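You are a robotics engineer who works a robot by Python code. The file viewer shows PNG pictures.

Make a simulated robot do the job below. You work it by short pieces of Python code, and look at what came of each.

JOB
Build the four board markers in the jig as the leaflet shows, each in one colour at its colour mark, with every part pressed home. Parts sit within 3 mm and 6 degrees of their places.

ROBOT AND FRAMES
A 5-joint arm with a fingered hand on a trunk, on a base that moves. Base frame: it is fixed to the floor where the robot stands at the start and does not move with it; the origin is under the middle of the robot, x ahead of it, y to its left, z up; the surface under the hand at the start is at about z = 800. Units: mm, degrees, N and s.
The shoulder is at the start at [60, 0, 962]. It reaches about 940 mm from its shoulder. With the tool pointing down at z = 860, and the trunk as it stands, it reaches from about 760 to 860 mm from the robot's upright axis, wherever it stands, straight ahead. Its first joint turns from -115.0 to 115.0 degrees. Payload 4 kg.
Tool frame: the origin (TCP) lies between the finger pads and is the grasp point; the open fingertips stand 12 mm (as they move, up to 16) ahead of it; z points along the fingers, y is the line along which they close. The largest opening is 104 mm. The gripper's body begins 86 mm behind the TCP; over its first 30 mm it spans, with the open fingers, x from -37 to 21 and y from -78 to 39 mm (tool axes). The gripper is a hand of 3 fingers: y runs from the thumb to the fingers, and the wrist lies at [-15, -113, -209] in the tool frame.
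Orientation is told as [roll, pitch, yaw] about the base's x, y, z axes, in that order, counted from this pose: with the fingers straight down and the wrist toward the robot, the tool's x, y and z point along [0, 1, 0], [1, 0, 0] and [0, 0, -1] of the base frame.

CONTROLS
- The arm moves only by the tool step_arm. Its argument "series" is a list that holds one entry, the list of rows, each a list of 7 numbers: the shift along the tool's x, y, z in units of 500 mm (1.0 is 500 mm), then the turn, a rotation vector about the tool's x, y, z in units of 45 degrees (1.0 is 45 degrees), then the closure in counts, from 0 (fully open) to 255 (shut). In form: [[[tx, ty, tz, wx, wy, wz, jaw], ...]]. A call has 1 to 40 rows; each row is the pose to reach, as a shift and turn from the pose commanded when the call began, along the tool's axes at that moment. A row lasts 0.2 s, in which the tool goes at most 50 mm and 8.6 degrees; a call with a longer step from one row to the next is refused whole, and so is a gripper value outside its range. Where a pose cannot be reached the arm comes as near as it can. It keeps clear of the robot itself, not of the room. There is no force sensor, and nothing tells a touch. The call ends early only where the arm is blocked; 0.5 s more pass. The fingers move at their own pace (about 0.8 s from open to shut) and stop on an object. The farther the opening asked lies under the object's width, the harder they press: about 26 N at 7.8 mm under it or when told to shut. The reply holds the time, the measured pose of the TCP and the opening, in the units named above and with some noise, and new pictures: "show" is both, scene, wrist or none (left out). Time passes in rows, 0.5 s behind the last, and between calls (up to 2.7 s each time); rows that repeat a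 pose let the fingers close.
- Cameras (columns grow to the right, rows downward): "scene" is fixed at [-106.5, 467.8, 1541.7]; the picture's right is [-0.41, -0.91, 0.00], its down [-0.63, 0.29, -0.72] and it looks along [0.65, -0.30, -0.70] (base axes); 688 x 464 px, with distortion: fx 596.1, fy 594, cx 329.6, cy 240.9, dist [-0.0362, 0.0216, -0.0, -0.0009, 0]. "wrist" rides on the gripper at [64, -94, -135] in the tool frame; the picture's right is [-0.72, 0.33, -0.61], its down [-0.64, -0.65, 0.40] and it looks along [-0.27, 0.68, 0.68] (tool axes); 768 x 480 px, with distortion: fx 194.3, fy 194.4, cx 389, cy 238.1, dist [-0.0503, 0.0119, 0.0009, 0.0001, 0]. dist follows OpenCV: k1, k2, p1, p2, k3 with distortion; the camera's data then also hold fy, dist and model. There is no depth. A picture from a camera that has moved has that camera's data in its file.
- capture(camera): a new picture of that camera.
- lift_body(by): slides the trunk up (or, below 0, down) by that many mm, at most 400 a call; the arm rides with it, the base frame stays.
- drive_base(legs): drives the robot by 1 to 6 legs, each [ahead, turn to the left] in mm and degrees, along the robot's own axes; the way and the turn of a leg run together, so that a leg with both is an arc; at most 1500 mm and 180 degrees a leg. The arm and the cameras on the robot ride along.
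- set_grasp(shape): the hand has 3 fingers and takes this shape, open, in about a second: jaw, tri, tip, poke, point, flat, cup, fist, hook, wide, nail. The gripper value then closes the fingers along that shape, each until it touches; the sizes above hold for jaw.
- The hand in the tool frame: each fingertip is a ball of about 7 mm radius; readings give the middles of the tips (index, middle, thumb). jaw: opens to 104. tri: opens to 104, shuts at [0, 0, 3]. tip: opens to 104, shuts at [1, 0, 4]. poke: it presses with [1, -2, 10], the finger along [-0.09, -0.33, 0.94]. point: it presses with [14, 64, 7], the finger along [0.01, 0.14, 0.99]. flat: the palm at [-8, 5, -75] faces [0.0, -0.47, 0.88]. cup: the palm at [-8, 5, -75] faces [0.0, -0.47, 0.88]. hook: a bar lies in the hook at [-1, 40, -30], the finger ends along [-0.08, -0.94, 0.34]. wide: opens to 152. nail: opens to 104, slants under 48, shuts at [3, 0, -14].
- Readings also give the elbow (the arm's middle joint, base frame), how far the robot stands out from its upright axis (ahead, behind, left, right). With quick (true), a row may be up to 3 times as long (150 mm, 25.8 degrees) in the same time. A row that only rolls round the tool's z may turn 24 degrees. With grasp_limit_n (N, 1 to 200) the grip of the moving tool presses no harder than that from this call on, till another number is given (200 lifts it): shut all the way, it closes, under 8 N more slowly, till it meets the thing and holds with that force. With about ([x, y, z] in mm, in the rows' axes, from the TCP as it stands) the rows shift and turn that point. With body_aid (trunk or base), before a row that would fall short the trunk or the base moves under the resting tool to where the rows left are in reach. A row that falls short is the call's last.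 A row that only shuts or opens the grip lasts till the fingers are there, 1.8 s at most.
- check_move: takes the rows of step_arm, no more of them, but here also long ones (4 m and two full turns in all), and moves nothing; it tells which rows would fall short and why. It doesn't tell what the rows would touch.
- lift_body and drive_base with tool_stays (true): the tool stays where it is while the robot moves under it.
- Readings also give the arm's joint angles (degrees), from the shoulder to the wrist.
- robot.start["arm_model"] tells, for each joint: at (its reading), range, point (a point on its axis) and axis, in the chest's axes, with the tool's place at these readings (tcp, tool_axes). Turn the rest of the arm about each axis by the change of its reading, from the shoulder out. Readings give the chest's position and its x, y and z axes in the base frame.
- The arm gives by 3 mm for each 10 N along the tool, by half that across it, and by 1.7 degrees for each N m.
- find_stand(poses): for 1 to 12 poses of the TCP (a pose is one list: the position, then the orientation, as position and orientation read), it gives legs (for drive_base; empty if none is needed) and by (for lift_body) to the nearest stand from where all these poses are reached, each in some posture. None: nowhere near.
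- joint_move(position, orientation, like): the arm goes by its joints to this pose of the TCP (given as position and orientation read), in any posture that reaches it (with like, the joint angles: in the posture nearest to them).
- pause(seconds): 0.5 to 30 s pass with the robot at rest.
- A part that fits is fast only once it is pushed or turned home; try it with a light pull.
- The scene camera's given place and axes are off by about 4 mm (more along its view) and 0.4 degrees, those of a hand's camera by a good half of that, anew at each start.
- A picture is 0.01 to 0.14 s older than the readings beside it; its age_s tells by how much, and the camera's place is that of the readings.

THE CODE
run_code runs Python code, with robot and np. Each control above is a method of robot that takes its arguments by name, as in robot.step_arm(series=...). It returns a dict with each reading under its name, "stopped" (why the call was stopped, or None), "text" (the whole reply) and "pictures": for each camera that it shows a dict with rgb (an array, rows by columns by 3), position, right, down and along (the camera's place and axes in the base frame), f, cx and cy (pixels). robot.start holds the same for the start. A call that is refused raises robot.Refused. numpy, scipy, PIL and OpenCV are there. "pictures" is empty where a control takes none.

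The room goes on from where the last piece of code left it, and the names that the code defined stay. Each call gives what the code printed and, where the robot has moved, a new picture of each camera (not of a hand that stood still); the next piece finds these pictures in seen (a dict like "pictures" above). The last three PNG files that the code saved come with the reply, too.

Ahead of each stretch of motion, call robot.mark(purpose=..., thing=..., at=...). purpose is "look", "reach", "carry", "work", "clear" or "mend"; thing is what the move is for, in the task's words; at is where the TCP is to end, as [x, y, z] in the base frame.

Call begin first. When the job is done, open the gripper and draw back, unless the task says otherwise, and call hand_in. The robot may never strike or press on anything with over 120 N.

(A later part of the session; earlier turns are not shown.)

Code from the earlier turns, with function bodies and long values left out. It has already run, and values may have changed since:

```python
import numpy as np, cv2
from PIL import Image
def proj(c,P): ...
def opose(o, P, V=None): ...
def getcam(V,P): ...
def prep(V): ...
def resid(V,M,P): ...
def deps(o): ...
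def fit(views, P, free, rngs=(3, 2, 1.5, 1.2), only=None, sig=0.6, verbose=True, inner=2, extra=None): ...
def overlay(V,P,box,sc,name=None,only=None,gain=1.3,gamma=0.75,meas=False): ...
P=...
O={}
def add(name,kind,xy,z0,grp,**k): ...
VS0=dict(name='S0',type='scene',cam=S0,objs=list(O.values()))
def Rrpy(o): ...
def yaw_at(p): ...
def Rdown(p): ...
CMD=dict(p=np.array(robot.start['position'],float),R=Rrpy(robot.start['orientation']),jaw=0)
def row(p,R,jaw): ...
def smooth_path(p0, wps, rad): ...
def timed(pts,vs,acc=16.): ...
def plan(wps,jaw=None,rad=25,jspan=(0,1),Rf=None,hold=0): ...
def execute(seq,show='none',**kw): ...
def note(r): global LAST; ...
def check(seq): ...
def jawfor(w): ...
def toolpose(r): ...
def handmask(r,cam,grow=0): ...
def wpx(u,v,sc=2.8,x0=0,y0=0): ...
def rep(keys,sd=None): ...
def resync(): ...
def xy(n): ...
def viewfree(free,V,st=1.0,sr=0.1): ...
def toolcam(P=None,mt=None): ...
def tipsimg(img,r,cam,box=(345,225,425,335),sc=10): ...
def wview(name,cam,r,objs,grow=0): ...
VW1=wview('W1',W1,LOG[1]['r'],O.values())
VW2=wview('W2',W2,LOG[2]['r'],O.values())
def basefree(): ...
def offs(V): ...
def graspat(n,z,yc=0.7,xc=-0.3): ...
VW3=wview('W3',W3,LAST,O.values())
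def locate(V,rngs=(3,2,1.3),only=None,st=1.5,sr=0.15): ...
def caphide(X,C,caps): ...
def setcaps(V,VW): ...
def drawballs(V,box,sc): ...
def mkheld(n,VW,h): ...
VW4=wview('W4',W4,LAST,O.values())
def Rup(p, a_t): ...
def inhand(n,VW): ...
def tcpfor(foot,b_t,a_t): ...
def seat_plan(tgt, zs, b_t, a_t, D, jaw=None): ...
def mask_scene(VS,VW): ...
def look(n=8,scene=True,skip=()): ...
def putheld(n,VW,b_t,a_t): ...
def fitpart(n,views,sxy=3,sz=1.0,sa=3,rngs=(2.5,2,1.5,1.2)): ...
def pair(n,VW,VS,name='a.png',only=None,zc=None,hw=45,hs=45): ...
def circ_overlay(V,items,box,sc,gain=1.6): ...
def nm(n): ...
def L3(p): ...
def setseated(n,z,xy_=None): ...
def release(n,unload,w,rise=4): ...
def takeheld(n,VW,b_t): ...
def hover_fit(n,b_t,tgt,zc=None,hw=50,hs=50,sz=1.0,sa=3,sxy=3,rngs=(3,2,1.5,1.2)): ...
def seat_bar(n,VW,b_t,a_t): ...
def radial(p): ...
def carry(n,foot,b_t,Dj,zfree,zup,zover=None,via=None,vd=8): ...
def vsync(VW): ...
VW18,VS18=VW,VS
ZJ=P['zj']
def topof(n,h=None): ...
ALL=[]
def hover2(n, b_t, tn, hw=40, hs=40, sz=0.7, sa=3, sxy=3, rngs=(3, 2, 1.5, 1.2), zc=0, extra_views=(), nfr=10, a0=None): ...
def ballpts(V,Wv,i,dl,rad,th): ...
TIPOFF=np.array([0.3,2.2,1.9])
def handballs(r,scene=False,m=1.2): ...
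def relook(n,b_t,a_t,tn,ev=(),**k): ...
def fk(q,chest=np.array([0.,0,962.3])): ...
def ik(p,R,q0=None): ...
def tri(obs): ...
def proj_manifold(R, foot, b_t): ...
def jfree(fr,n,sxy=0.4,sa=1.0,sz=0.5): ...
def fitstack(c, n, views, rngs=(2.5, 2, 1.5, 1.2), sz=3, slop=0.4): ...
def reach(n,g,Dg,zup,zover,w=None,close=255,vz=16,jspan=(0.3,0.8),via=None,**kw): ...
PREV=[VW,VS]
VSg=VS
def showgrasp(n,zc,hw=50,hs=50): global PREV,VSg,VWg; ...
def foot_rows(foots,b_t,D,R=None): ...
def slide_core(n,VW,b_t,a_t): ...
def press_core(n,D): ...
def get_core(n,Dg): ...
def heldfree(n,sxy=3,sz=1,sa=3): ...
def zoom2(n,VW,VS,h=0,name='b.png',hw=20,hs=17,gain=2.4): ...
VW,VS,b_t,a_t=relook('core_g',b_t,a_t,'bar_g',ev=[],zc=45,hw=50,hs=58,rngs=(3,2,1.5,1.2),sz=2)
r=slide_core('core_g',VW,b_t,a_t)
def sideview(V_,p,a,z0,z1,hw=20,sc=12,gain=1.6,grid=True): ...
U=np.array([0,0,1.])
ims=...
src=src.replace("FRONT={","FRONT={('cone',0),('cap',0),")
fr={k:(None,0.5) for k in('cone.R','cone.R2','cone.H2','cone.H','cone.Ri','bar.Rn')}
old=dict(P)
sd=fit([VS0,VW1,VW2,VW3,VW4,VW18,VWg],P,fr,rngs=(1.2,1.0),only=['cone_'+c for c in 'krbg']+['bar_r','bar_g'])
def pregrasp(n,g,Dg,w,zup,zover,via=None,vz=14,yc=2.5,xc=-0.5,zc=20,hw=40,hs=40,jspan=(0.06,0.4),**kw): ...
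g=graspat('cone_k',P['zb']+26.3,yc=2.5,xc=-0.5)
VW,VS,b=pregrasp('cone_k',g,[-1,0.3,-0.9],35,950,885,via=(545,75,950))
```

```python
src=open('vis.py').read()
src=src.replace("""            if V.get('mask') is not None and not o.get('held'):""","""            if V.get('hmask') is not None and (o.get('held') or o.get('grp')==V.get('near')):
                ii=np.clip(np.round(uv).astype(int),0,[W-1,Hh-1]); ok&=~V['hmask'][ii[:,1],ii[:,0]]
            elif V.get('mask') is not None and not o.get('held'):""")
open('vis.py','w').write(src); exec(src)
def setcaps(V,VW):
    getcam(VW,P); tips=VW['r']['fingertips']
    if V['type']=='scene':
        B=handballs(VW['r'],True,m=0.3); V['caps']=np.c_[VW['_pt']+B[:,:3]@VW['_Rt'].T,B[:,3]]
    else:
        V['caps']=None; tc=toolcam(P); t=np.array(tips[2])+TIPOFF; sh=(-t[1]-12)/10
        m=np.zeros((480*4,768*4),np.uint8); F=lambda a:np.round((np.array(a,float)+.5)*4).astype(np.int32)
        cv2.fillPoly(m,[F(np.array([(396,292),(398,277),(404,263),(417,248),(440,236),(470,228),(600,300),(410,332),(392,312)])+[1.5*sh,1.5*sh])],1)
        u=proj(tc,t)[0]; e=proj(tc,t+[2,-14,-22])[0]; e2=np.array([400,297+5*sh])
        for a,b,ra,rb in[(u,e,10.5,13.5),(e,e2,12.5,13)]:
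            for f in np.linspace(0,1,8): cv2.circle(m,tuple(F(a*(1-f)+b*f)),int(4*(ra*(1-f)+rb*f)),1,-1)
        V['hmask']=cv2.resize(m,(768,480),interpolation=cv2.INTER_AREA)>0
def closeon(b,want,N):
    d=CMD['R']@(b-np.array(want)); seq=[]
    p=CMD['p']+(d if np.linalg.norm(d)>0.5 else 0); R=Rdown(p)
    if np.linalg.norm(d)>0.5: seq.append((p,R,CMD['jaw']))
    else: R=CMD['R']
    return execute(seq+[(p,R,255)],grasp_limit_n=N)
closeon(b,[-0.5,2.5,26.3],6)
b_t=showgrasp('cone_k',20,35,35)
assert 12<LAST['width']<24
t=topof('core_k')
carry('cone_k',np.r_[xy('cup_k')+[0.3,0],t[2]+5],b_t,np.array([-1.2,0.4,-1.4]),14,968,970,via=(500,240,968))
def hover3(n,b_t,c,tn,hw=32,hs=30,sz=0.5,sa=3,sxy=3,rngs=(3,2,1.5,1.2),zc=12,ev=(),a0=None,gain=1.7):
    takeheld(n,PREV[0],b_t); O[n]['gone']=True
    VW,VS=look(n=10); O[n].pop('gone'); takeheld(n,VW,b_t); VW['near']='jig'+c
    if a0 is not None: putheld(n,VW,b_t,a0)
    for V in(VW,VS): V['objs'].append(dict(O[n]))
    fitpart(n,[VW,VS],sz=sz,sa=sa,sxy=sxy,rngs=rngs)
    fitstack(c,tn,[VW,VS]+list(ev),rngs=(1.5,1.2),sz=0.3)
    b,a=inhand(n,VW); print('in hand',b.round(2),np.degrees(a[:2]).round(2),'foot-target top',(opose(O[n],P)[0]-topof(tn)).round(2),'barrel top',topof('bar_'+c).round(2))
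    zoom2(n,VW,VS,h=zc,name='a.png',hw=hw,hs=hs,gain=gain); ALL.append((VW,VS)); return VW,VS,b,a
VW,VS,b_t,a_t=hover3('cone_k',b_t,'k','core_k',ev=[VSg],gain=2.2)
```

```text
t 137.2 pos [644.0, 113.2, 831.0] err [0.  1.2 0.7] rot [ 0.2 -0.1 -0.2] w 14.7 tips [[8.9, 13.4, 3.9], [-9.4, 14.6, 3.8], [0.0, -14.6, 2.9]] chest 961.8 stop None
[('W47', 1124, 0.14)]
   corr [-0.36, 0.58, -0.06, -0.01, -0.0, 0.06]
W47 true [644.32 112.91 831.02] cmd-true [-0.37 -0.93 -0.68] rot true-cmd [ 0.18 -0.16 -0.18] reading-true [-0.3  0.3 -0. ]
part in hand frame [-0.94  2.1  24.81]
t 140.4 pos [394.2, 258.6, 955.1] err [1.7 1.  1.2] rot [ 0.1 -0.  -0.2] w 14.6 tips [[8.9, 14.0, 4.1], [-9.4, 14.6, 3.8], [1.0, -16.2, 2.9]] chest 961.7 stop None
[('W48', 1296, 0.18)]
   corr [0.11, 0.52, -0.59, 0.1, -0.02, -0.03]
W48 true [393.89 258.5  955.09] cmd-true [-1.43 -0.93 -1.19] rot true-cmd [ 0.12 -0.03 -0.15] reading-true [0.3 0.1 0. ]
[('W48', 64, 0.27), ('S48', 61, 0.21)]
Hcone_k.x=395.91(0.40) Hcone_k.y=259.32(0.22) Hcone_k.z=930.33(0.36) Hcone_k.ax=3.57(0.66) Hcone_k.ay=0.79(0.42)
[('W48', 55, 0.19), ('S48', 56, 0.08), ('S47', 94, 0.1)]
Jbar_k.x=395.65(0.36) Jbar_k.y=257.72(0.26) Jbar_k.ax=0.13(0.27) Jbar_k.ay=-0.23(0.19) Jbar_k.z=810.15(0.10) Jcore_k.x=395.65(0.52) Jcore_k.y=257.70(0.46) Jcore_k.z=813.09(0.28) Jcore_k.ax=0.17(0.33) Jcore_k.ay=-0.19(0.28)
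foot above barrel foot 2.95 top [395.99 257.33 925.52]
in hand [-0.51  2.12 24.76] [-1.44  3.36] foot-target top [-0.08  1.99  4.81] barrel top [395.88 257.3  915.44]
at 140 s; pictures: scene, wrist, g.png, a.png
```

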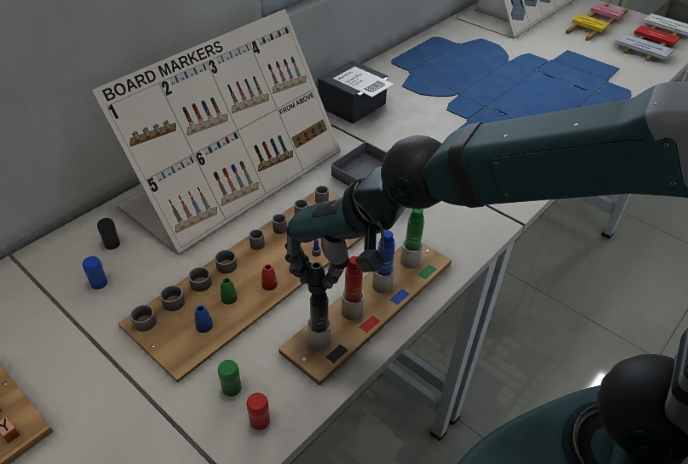

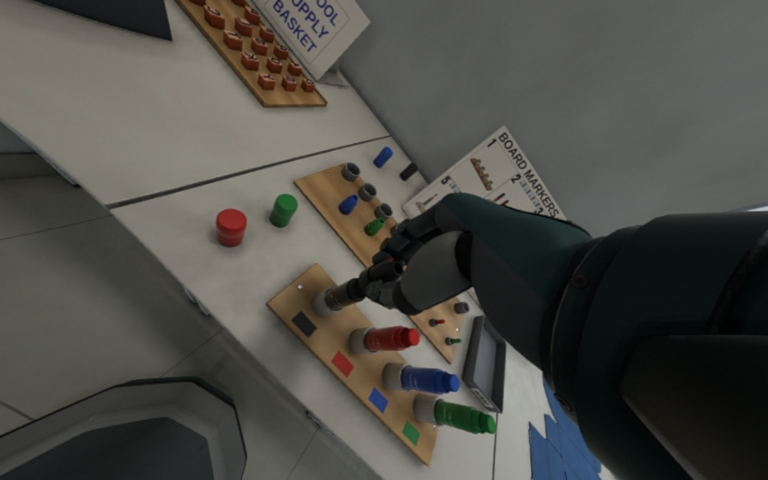

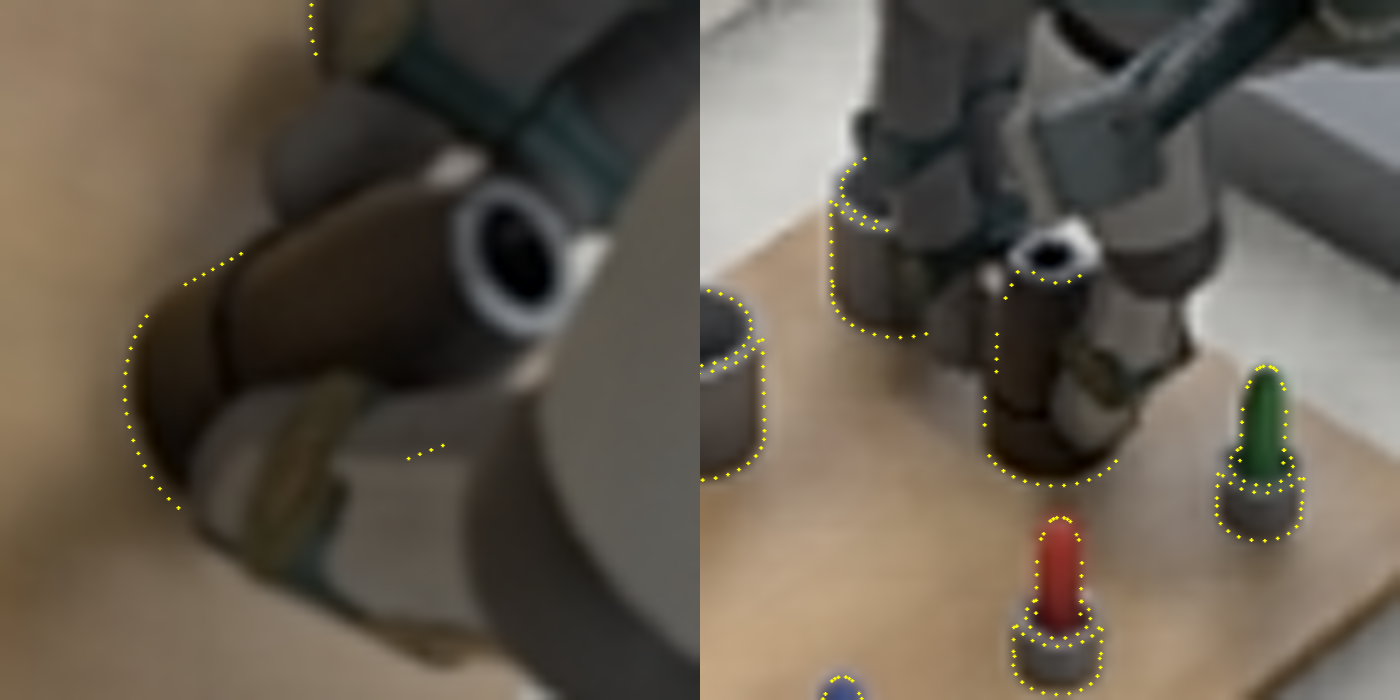

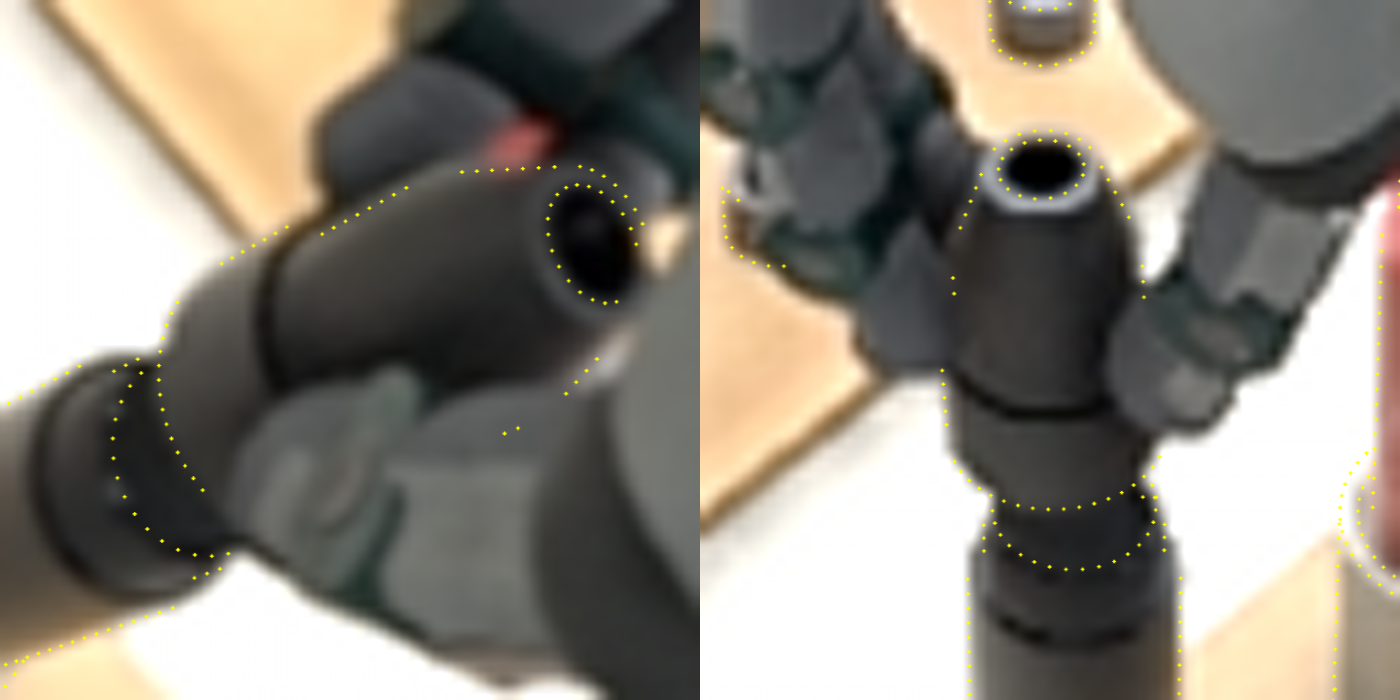

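```python
ZS=ZJ+95.3
m=topof('bar_k'); m[:2]=(m[:2]+xy('cup_k'))/2; robot.mark(purpose='work',thing=nm('cone_k'),at=L3(np.r_[m[:2],ZS+25]))
execute(foot_rows([m+[-0.4,0.2,11.5],m+[-0.4,0,5.5],m+[-0.4,0,1],m+[-0.5,0,-3]],b_t,VW['D']))
Dp=VW['D']
VW,VS,b_t,a_t=hover3('cone_k',b_t,'k','core_k',a0=a_t,gain=2.2,sz=1.5); print('deflection',(Dp-VW['D']).round(2))
```

```text
t 141.5 pos [393.2, 255.6, 938.1] err [ 1.4 -0.1  2.1] rot [-0.  -0.1 -0.2] w 14.6 tips [[8.9, 14.0, 4.1], [-9.4, 14.6, 3.8], [1.0, -16.2, 2.9]] chest 961.7 stop None
[('W49', 1341, 0.17)]
   corr [-0.79, -1.1, -0.3, 0.08, 0.02, 0.07]
W49 true [392.88 256.29 938.04] cmd-true [-1.09 -0.58 -2.02] rot true-cmd [ 0.03 -0.07 -0.07] reading-true [ 0.3 -0.7  0.1]
[('W49', 67, 0.36), ('S49', 61, 0.32)]
Hcone_k.x=393.41(0.53) Hcone_k.y=257.59(0.26) Hcone_k.z=913.73(0.52) Hcone_k.ax=4.91(0.84) Hcone_k.ay=0.14(0.49)
[('W49', 37, 0.08), ('S49', 39, 0.06)]
Jbar_k.x=395.62(0.37) Jbar_k.y=257.60(0.31) Jbar_k.ax=0.11(0.41) Jbar_k.ay=-0.10(0.26) Jbar_k.z=810.15(0.10) Jcore_k.x=395.63(0.53) Jcore_k.y=257.60(0.49) Jcore_k.z=813.09(0.30) Jcore_k.ax=0.11(0.50) Jcore_k.ay=-0.10(0.39)
foot above barrel foot 2.95 top [395.84 257.39 925.52]
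in hand [ 0.75  1.19 24.31] [-2.74  4.06] foot-target top [ -2.42   0.2  -11.79] barrel top [395.82 257.41 915.44]
deflection [-0.35 -0.36  0.83]
at 142 s; pictures: scene, wrist, a.png
```

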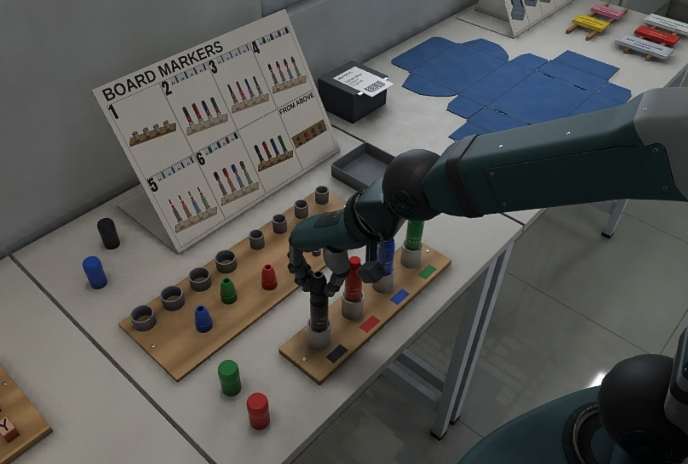

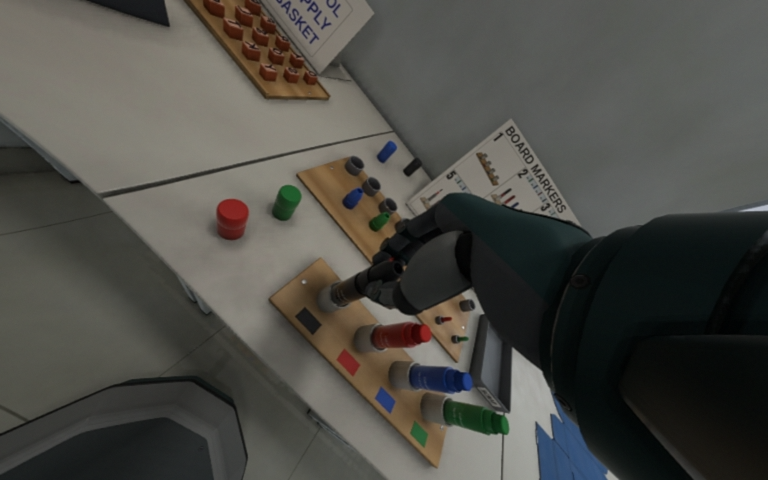

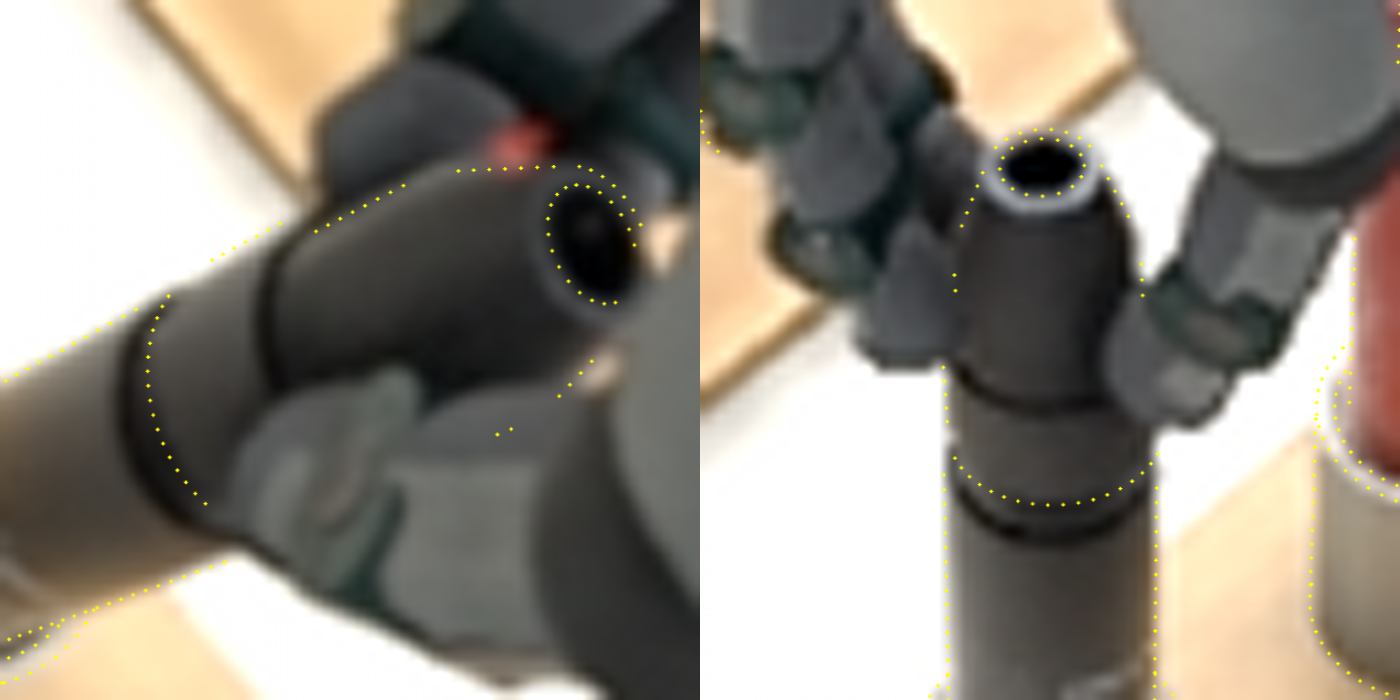

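```python
b_t=np.array([-0.99,3.23,24.76]); ax=np.r_[395.75,257.5]
execute(foot_rows([np.r_[ax,z] for z in(910,907,904.5,902.4)],b_t,Dp+[0.2,0.2,-0.4]),grasp_limit_n=15)
def seatlook(n,c,b_t,Dfree,hw=32,hs=30,gain=1.8,zc=0):
    O[n]['gone']=True; VW,VS=look(n=10); O[n].pop('gone'); putheld(n,VW,b_t,np.array([0,0,-1.])); VW['near']='jig'+c
    for V_ in(VW,VS): V_['objs'].append(dict(O[n]))
    print('deflection',(Dfree-VW['D']).round(2),'foot by hand',opose(O[n],P)[0].round(2)); return VW,VS
VW,VS=seatlook('cone_k','k',b_t,Dp)
def sv(VS,VW,c,z0=30,z1=150,name='a.png',gain=2.0,sc=8,extra=()):
    p=np.r_[xy('cup_'+c),ZJ]; ims=[sideview(V_,p,U,z0,z1,hw=22,sc=sc,gain=gain) for V_ in (VS,VW)+tuple(extra)]
    Image.fromarray(np.hstack(ims)).save(name)
sv(VS,VW,'k',extra=(VSg,ALL[-1][1]),gain=2.4)
```

```text
t 142.6 pos [393.6, 255.6, 931.9] err [ 2.3 -0.1  6.3] rot [ 0.3 -0.4 -0.2] w 14.0 tips [[8.4, 12.2, 3.8], [-9.4, 14.6, 3.8], [-1.9, -15.2, 4.3]] chest 961.9 stop None
[('W50', 1351, 0.18)]
   corr [-0.52, 0.25, 0.85, 0.04, -0.08, 0.09]
W50 true [393.25 255.86 930.21] cmd-true [-1.94 -0.17 -4.63] rot true-cmd [ 0.19 -0.43 -0.12] reading-true [ 0.4 -0.3  1.7]
deflection [ 0.5  -0.76  3.45] foot by hand [396.45 256.94 905.45]
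at 143 s; pictures: scene, wrist, a.png
```

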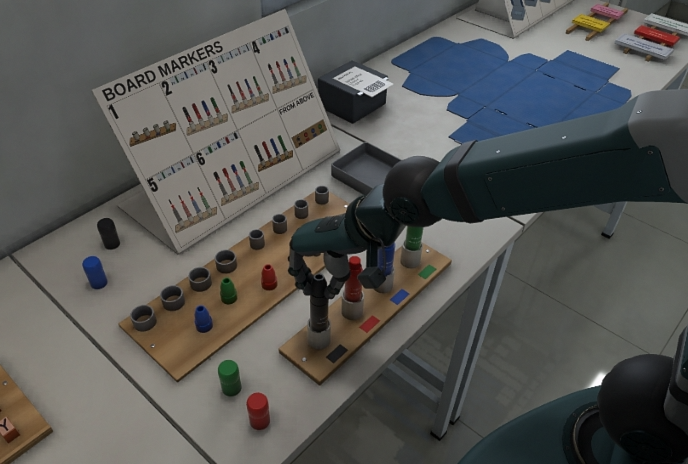

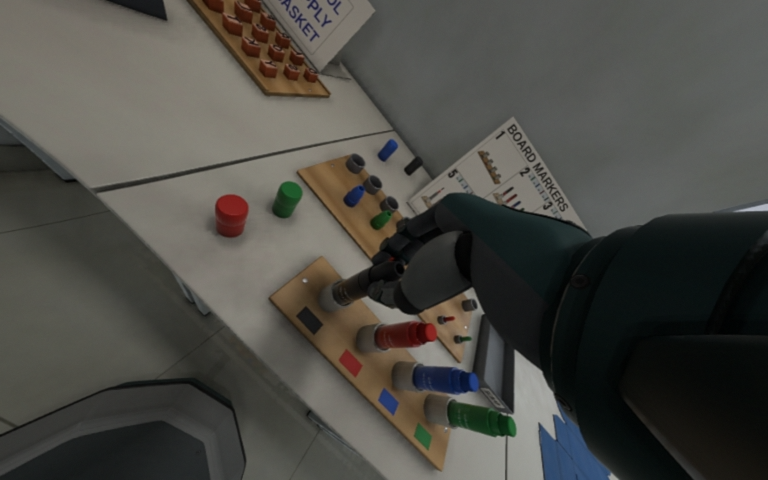

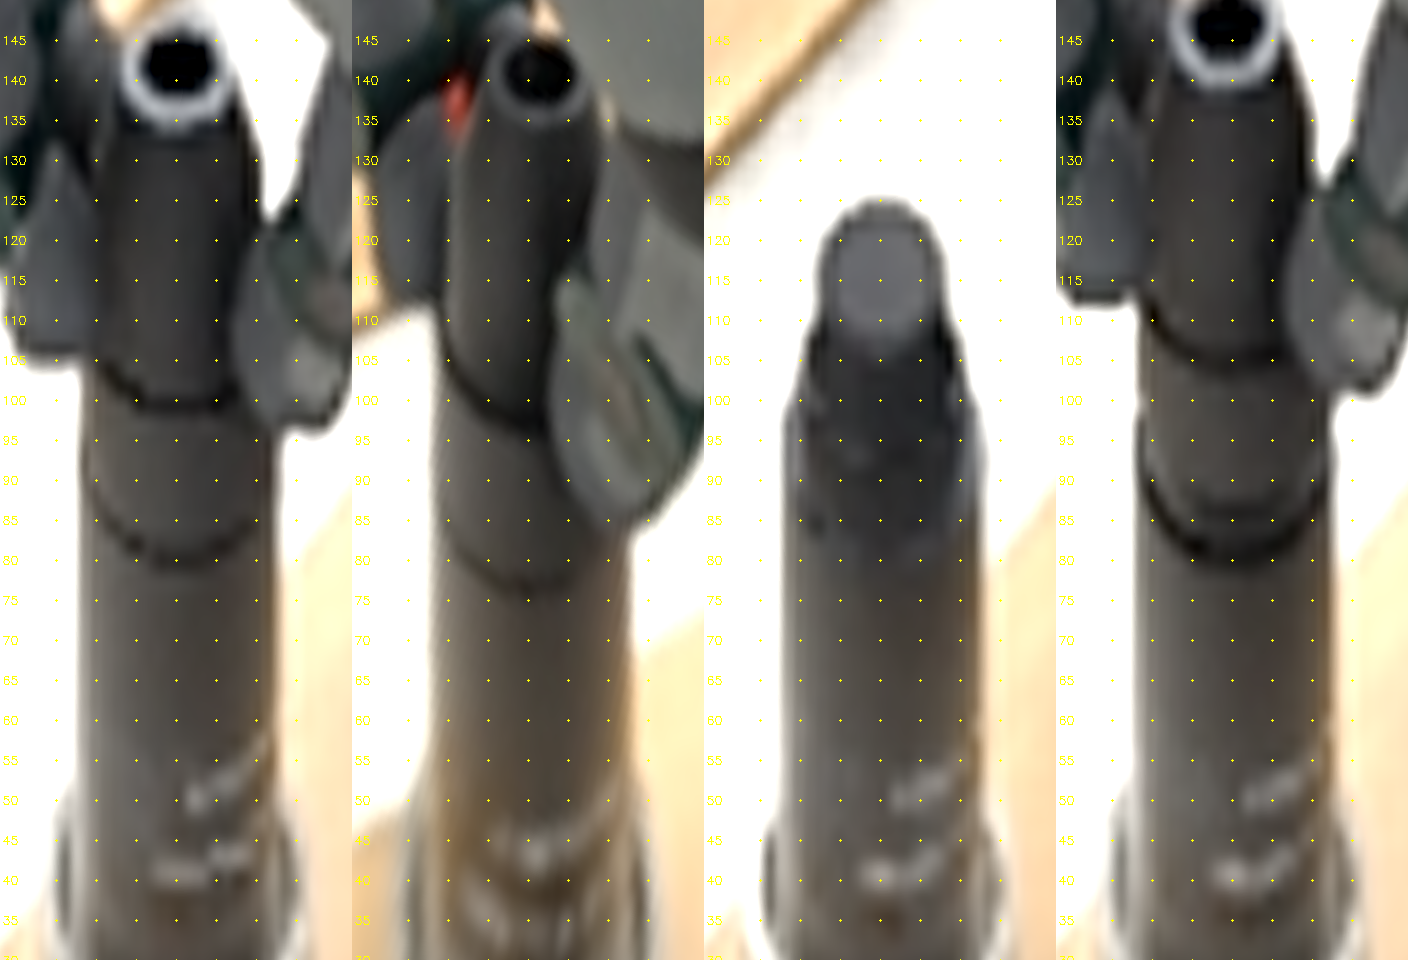

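```python
def fitcone(n,views,sz=3):
    c=n.split('_')[1]
    for V_ in views:
        for o in V_['objs']:
            if o['name']==n: o['skip']=[('c',0)]; o['grp']='jig'+c
    fitstack(c,n,views,sz=sz,slop=0.3,rngs=(2.5,2,1.5,1.2))
P['Hcone_k.z']=907.5; fitcone('cone_k',[VW,VS])
execute(foot_rows([np.r_[ax+[-0.3,0],z] for z in(899.5,896.5)],b_t,Dp+[0.2,0.2,-0.4]),grasp_limit_n=20)
VS_b=VS
VW,VS=seatlook('cone_k','k',b_t,Dp); P['Hcone_k.z']=906.5; fitcone('cone_k',[VW,VS])
sv(VS,VW,'k',extra=(VS_b,),gain=2.4)
```

```text
[('W50', 79, 0.2), ('S50', 80, 0.12)]
Jbar_k.x=395.60(0.36) Jbar_k.y=257.85(0.25) Jbar_k.ax=0.51(0.29) Jbar_k.ay=-0.48(0.18) Jbar_k.z=810.15(0.10) Hcone_k.x=396.44(0.43) Hcone_k.y=256.92(0.20) Hcone_k.z=907.96(0.51) Hcone_k.ax=0.63(0.57) Hcone_k.ay=-0.48(0.39)
foot above barrel foot 97.81 top [396.9  256.57 950.09]
t 143.1 pos [394.2, 255.1, 929.8] err [ 3.2 -0.6 10.1] rot [ 0.4 -0.8 -0.2] w 13.6 tips [[8.4, 12.2, 3.8], [-9.3, 15.1, 3.2], [-1.9, -15.2, 4.3]] chest 962.9 stop None
[('W51', 1359, 0.18)]
   corr [-0.42, -0.87, 0.54, 0.0, -0.07, 0.04]
W51 true [393.34 256.2  928.87] cmd-true [-2.33 -0.51 -9.2 ] rot true-cmd [ 0.42 -0.79 -0.08] reading-true [ 0.9 -1.1  0.9]
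deflection [ 0.89 -0.43  8.01] foot by hand [396.54 257.27 904.11]
[('W51', 84, 0.15), ('S51', 80, 0.14)]
Jbar_k.x=395.67(0.36) Jbar_k.y=257.61(0.25) Jbar_k.ax=0.22(0.29) Jbar_k.ay=-0.39(0.19) Jbar_k.z=810.15(0.10) Hcone_k.x=396.04(0.43) Hcone_k.y=256.87(0.20) Hcone_k.z=905.98(0.52) Hcone_k.ax=0.18(0.56) Hcone_k.ay=-0.20(0.38)
foot above barrel foot 95.84 top [396.18 256.72 948.12]
at 143 s; pictures: scene, wrist, a.png
```

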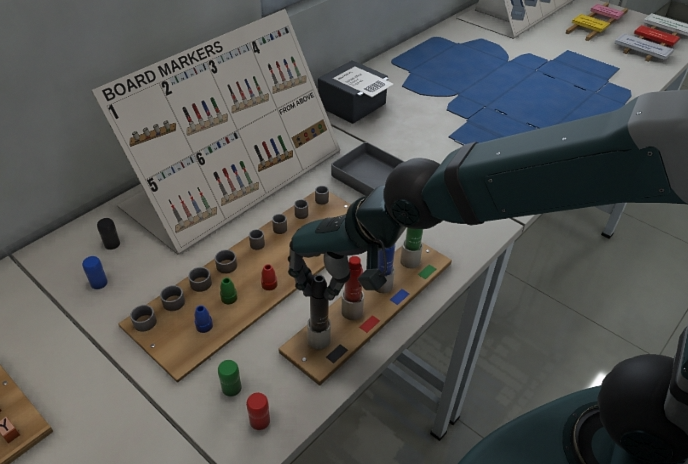

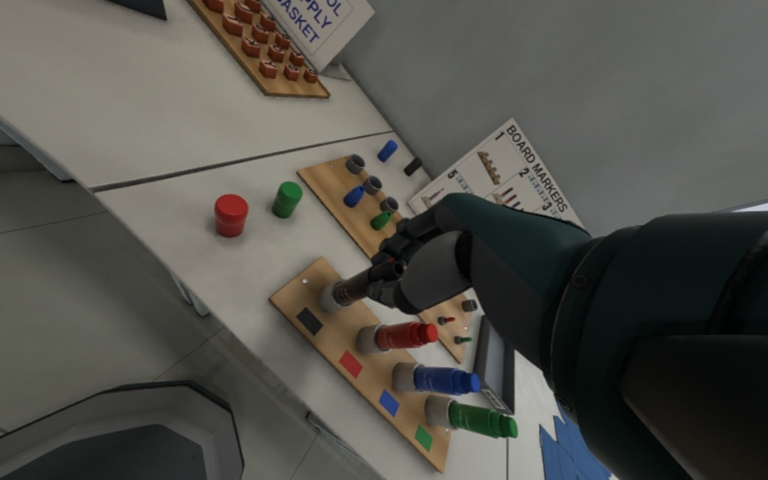

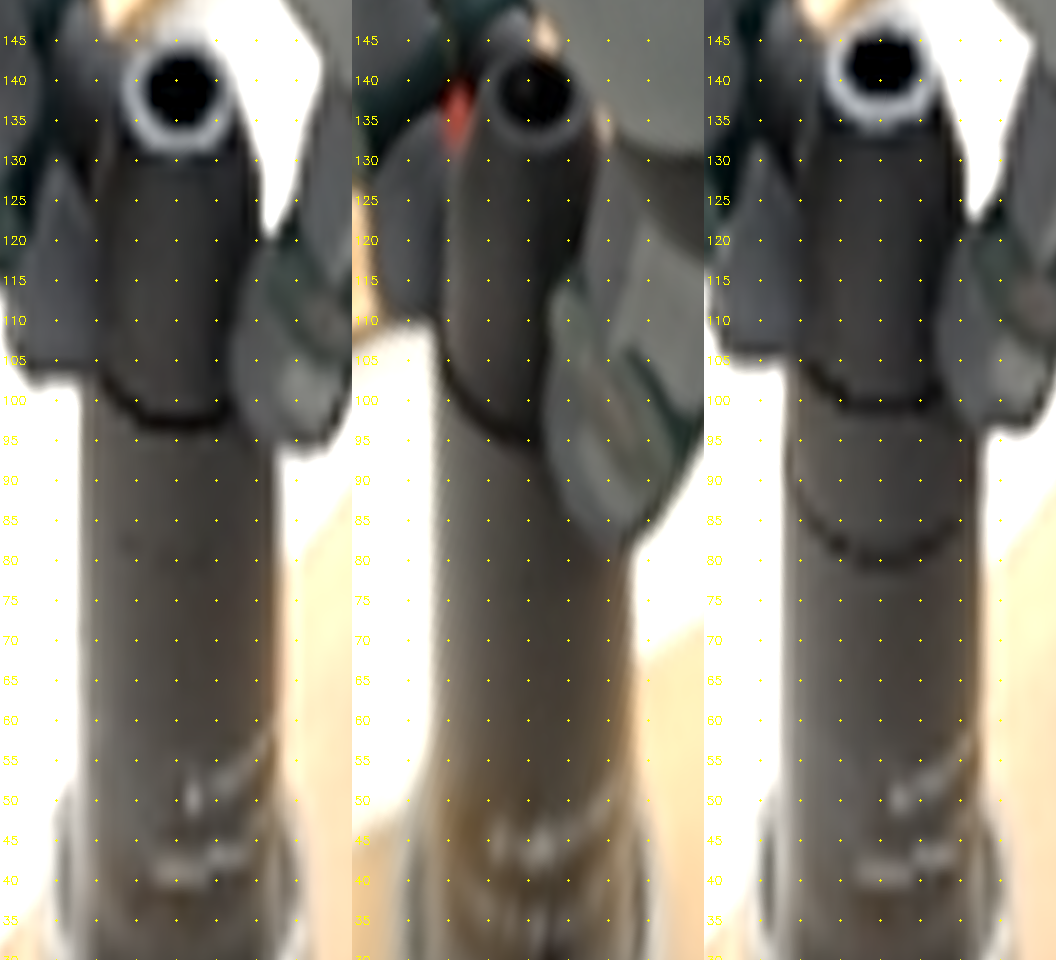

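```python
VS_b=VS
execute(foot_rows([np.r_[ax+[-0.3,0],z] for z in(903,908.5)],b_t,Dp+[0.2,0.2,-0.4]),grasp_limit_n=10)
VW,VS=seatlook('cone_k','k',b_t,Dp)
sv(VS,VW,'k',extra=(VS_b,),gain=2.4)
```

```text
t 144.7 pos [392.0, 253.3, 934.0] err [ 1.  -2.4  2.3] rot [ 0.1 -0.2 -0.1] w 13.0 tips [[9.3, 12.7, 3.2], [-9.2, 14.2, 4.1], [1.5, -14.9, 3.3]] chest 960.1 stop None
[('W52', 1341, 0.17)]
   corr [-0.22, -1.0, 0.33, 0.02, -0.04, -0.05]
W52 true [391.32 254.62 933.12] cmd-true [-0.31  1.07 -1.44] rot true-cmd [ 0.08 -0.21 -0.11] reading-true [ 0.7 -1.3  0.9]
deflection [-1.13 -2.    0.26] foot by hand [394.52 255.7  908.36]
at 145 s; pictures: scene, wrist, a.png
```

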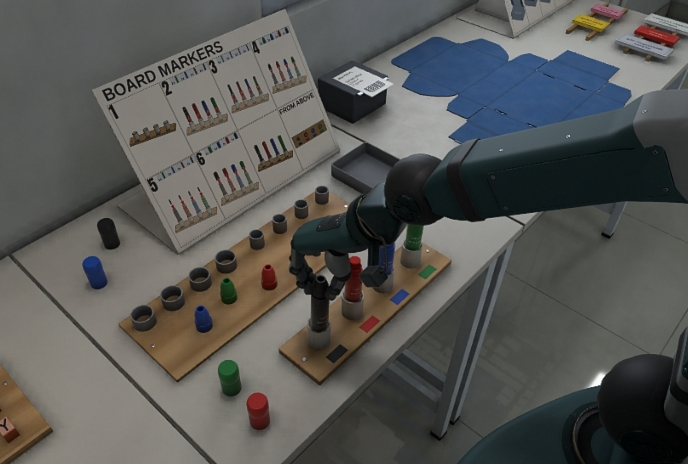

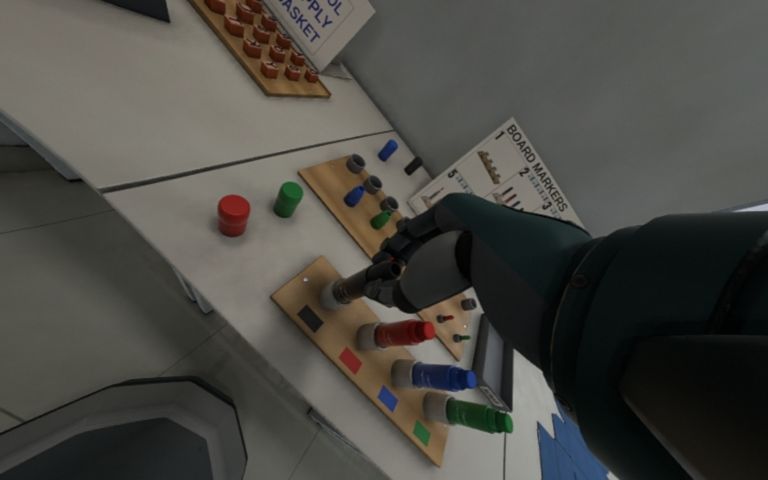

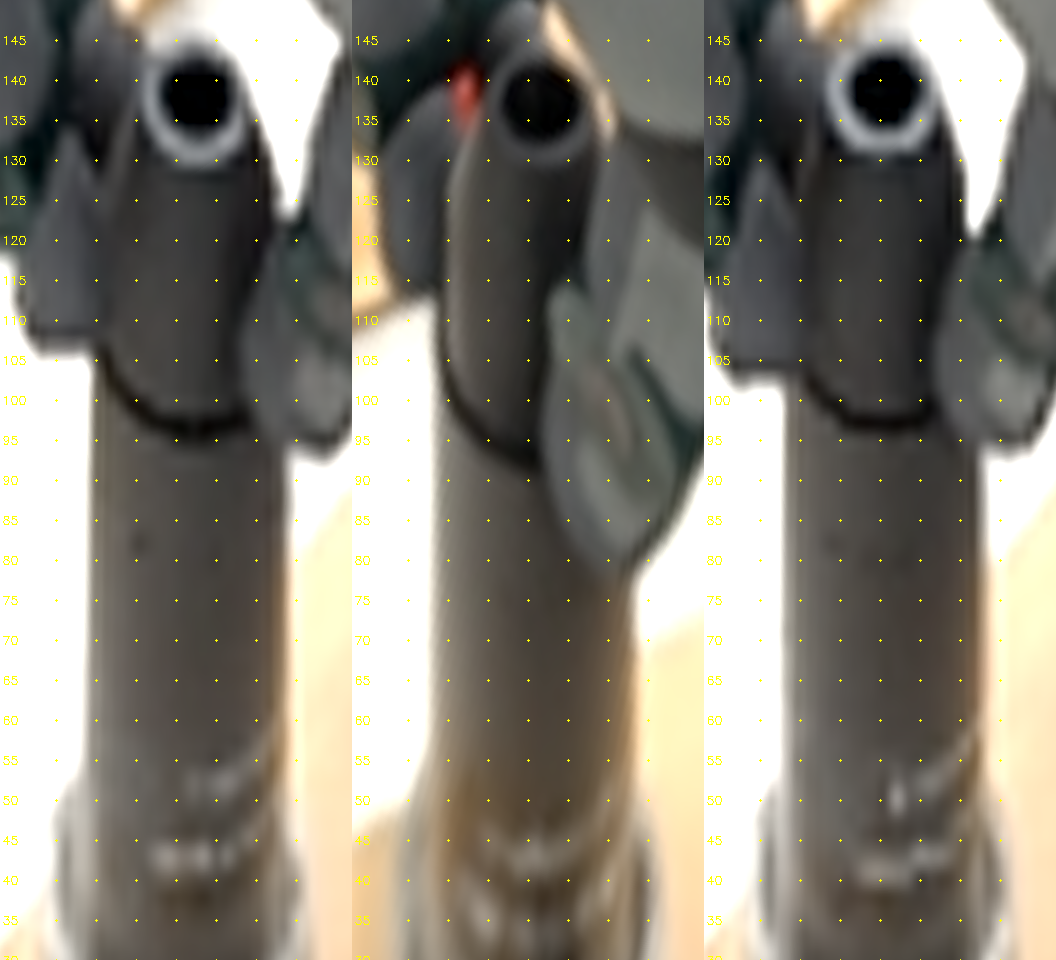

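```python
def let_go(n,p,w,zseat):
    robot.mark(purpose='clear',thing=nm(n),at=L3(p+[0,0,3])); R=Rdown(p); j=jawfor(w)
    execute([(p,R,CMD['jaw'])]); r=execute([(p,R,j),(p+[0,0,3],R,j)],grasp_limit_n=200); setseated(n,zseat); O[n].pop('skip',None)
    if n.startswith('cone'): O[n]['skip']=[('c',0)]; O['core_'+n[-1]]['gone']=True
    assert r['width']>w-6
def let_go(n,p,w,zseat):
    robot.mark(purpose='clear',thing=nm(n),at=L3(p+[0,0,3])); R=Rdown(p); j=jawfor(w)
    r=execute([(p,R,CMD['jaw']),(p,R,j),(p+[0,0,3],R,j)]); setseated(n,zseat); O[n].pop('skip',None)
    if n.startswith('cone'): O[n]['skip']=[('c',0)]; O['core_'+n[-1]]['gone']=True
    assert r['width']>w-6
ZS=905.7
let_go('cone_k',CMD['p']+[1.0,1.2,-2.5],36,ZS)
g=graspat('cone_b',P['zb']+25.8,yc=3.4,xc=-0.4)
VW,VS,b=pregrasp('cone_b',g,[-0.8,0.3,-1.5],36,975,885,via=(440,325,965))
fitstack('k','cone_k',[VS],slop=0.2)
```

```text
t 146.6 pos [391.3, 257.3, 932.9] err [-0.7  0.4  0.7] rot [ 0.1 -0.  -0.3] w 35.8 tips [[9.5, 25.3, 4.0], [-8.6, 24.8, 3.2], [0.0, -27.1, 2.7]] chest 960.1 stop None
t 149.2 pos [492.5, 406.2, 832.4] err [ 1.8 -0.1  1.9] rot [ 0.1  0.1 -0.2] w 35.8 tips [[9.5, 25.3, 4.0], [-8.6, 24.8, 3.2], [-0.2, -26.1, 2.9]] chest 960.1 stop None
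[('W53', 973, 0.19)]
   corr [-0.39, -0.8, -1.5, 0.04, -0.02, -0.03]
W53 true [491.51 406.63 831.35] cmd-true [-0.79 -0.32 -0.84] rot true-cmd [ 0.01 -0.12 -0.08] reading-true [ 1.  -0.4  1.1]
[('W53', 50, 0.19), ('S53', 59, 0.24)]
part in hand frame [-0.74  2.93 25.14]
[('S53', 73, 0.09)]
Jbar_k.x=395.61(0.38) Jbar_k.y=257.63(0.31) Jbar_k.ax=-0.12(0.61) Jbar_k.ay=-0.07(0.31) Jbar_k.z=810.15(0.10) Jcone_k.x=395.39(1.04) Jcone_k.y=257.45(0.47) Jcone_k.z=905.61(1.76) Jcone_k.ax=-0.09(0.69) Jcone_k.ay=0.03(0.45)
foot above barrel foot 95.47 top [395.33 257.48 947.75]
at 149 s; pictures: scene, wrist, g.png
```

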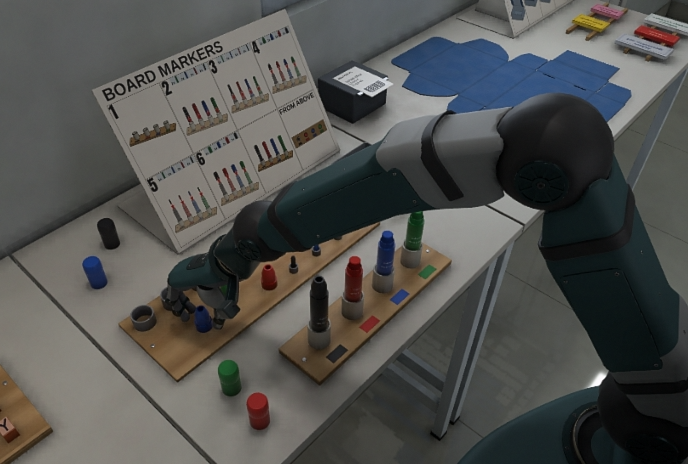

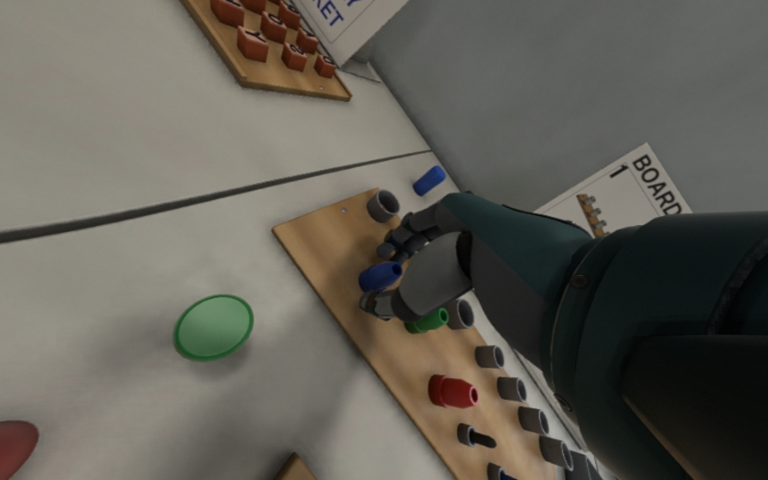

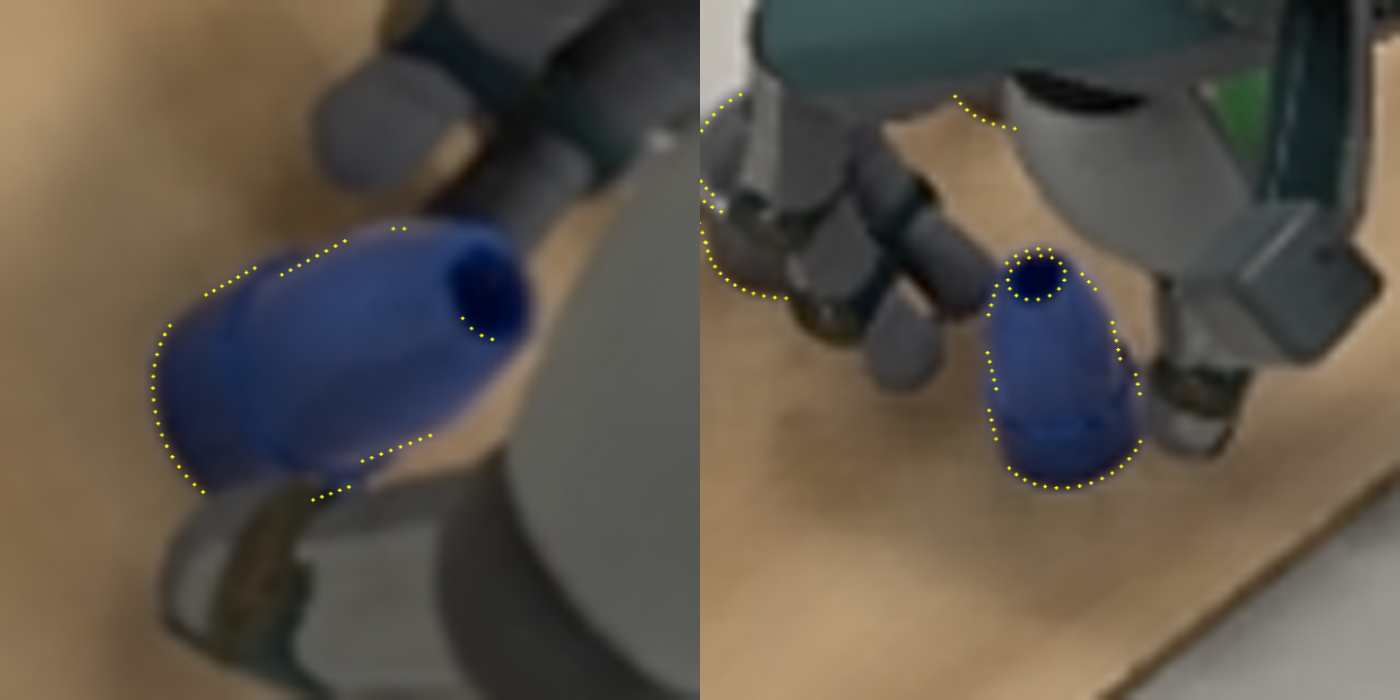

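```python
def cone_carry(n,b,Dj,via):
    c=n[-1]; closeon(b,b,6); b_t=showgrasp(n,20,35,35); assert 12<LAST['width']<24
    t=topof('core_'+c)
    carry(n,np.r_[xy('cup_'+c)+[0.2,0],t[2]+5],b_t,np.array(Dj),14,970,970,via=via)
    return hover3(n,b_t,c,'core_'+c,ev=[VSg],gain=1.7)
VW,VS,b_t,a_t=cone_carry('cone_b',b,[-0.8,1.0,-0.8],(485,220,970))
```

```text
t 150.5 pos [491.5, 406.8, 833.5] err [0.8 0.5 3. ] rot [ 0.1 -0.  -0.2] w 13.2 tips [[9.2, 14.5, 3.8], [-8.4, 15.2, 4.6], [0.2, -16.2, 3.3]] chest 960.2 stop None
[('W54', 921, 0.19)]
   corr [-0.47, -0.8, -1.57, 0.05, -0.04, -0.02]
W54 true [491.44 406.74 831.88] cmd-true [-0.73 -0.42 -1.37] rot true-cmd [ 0.06 -0.18 -0.07] reading-true [0.1 0.1 1.6]
part in hand frame [-0.86  2.91 25.67]
t 153.8 pos [451.0, 119.9, 955.0] err [-0.4 -0.4 -0.4] rot [-0.1  0.1 -0.1] w 11.9 tips [[9.2, 14.5, 3.8], [-9.1, 15.1, 4.6], [0.0, -14.9, 3.4]] chest 960.1 stop None
[('W55', 1760, 0.18)]
   corr [-1.19, 0.3, 1.48, 0.03, 0.04, -0.01]
W55 true [451.1  119.98 955.63] cmd-true [ 0.26  0.36 -0.25] rot true-cmd [-0.06  0.12 -0.02] reading-true [-0.1 -0.1 -0.6]
[('W55', 66, 0.23), ('S55', 55, 0.18)]
Hcone_b.x=453.14(0.49) Hcone_b.y=119.25(0.23) Hcone_b.z=929.99(0.41) Hcone_b.ax=3.83(0.69) Hcone_b.ay=0.50(0.42)
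[('W55', 49, 0.19), ('S55', 60, 0.18), ('S54', 0, 0)]
Jbar_b.x=454.97(0.37) Jbar_b.y=119.15(0.32) Jbar_b.ax=0.20(0.33) Jbar_b.ay=-0.17(0.26) Jbar_b.z=810.15(0.10) Jcore_b.x=454.98(0.53) Jcore_b.y=119.14(0.50) Jcore_b.z=813.08(0.30) Jcore_b.ax=0.20(0.43) Jcore_b.ay=-0.17(0.38)
foot above barrel foot 2.94 top [455.38 118.81 925.51]
in hand [-1.24  1.78 25.64] [-0.51  3.83] foot-target top [-2.24  0.44  4.48] barrel top [455.34 118.84 915.44]
at 154 s; pictures: scene, wrist, g.png, a.png
```

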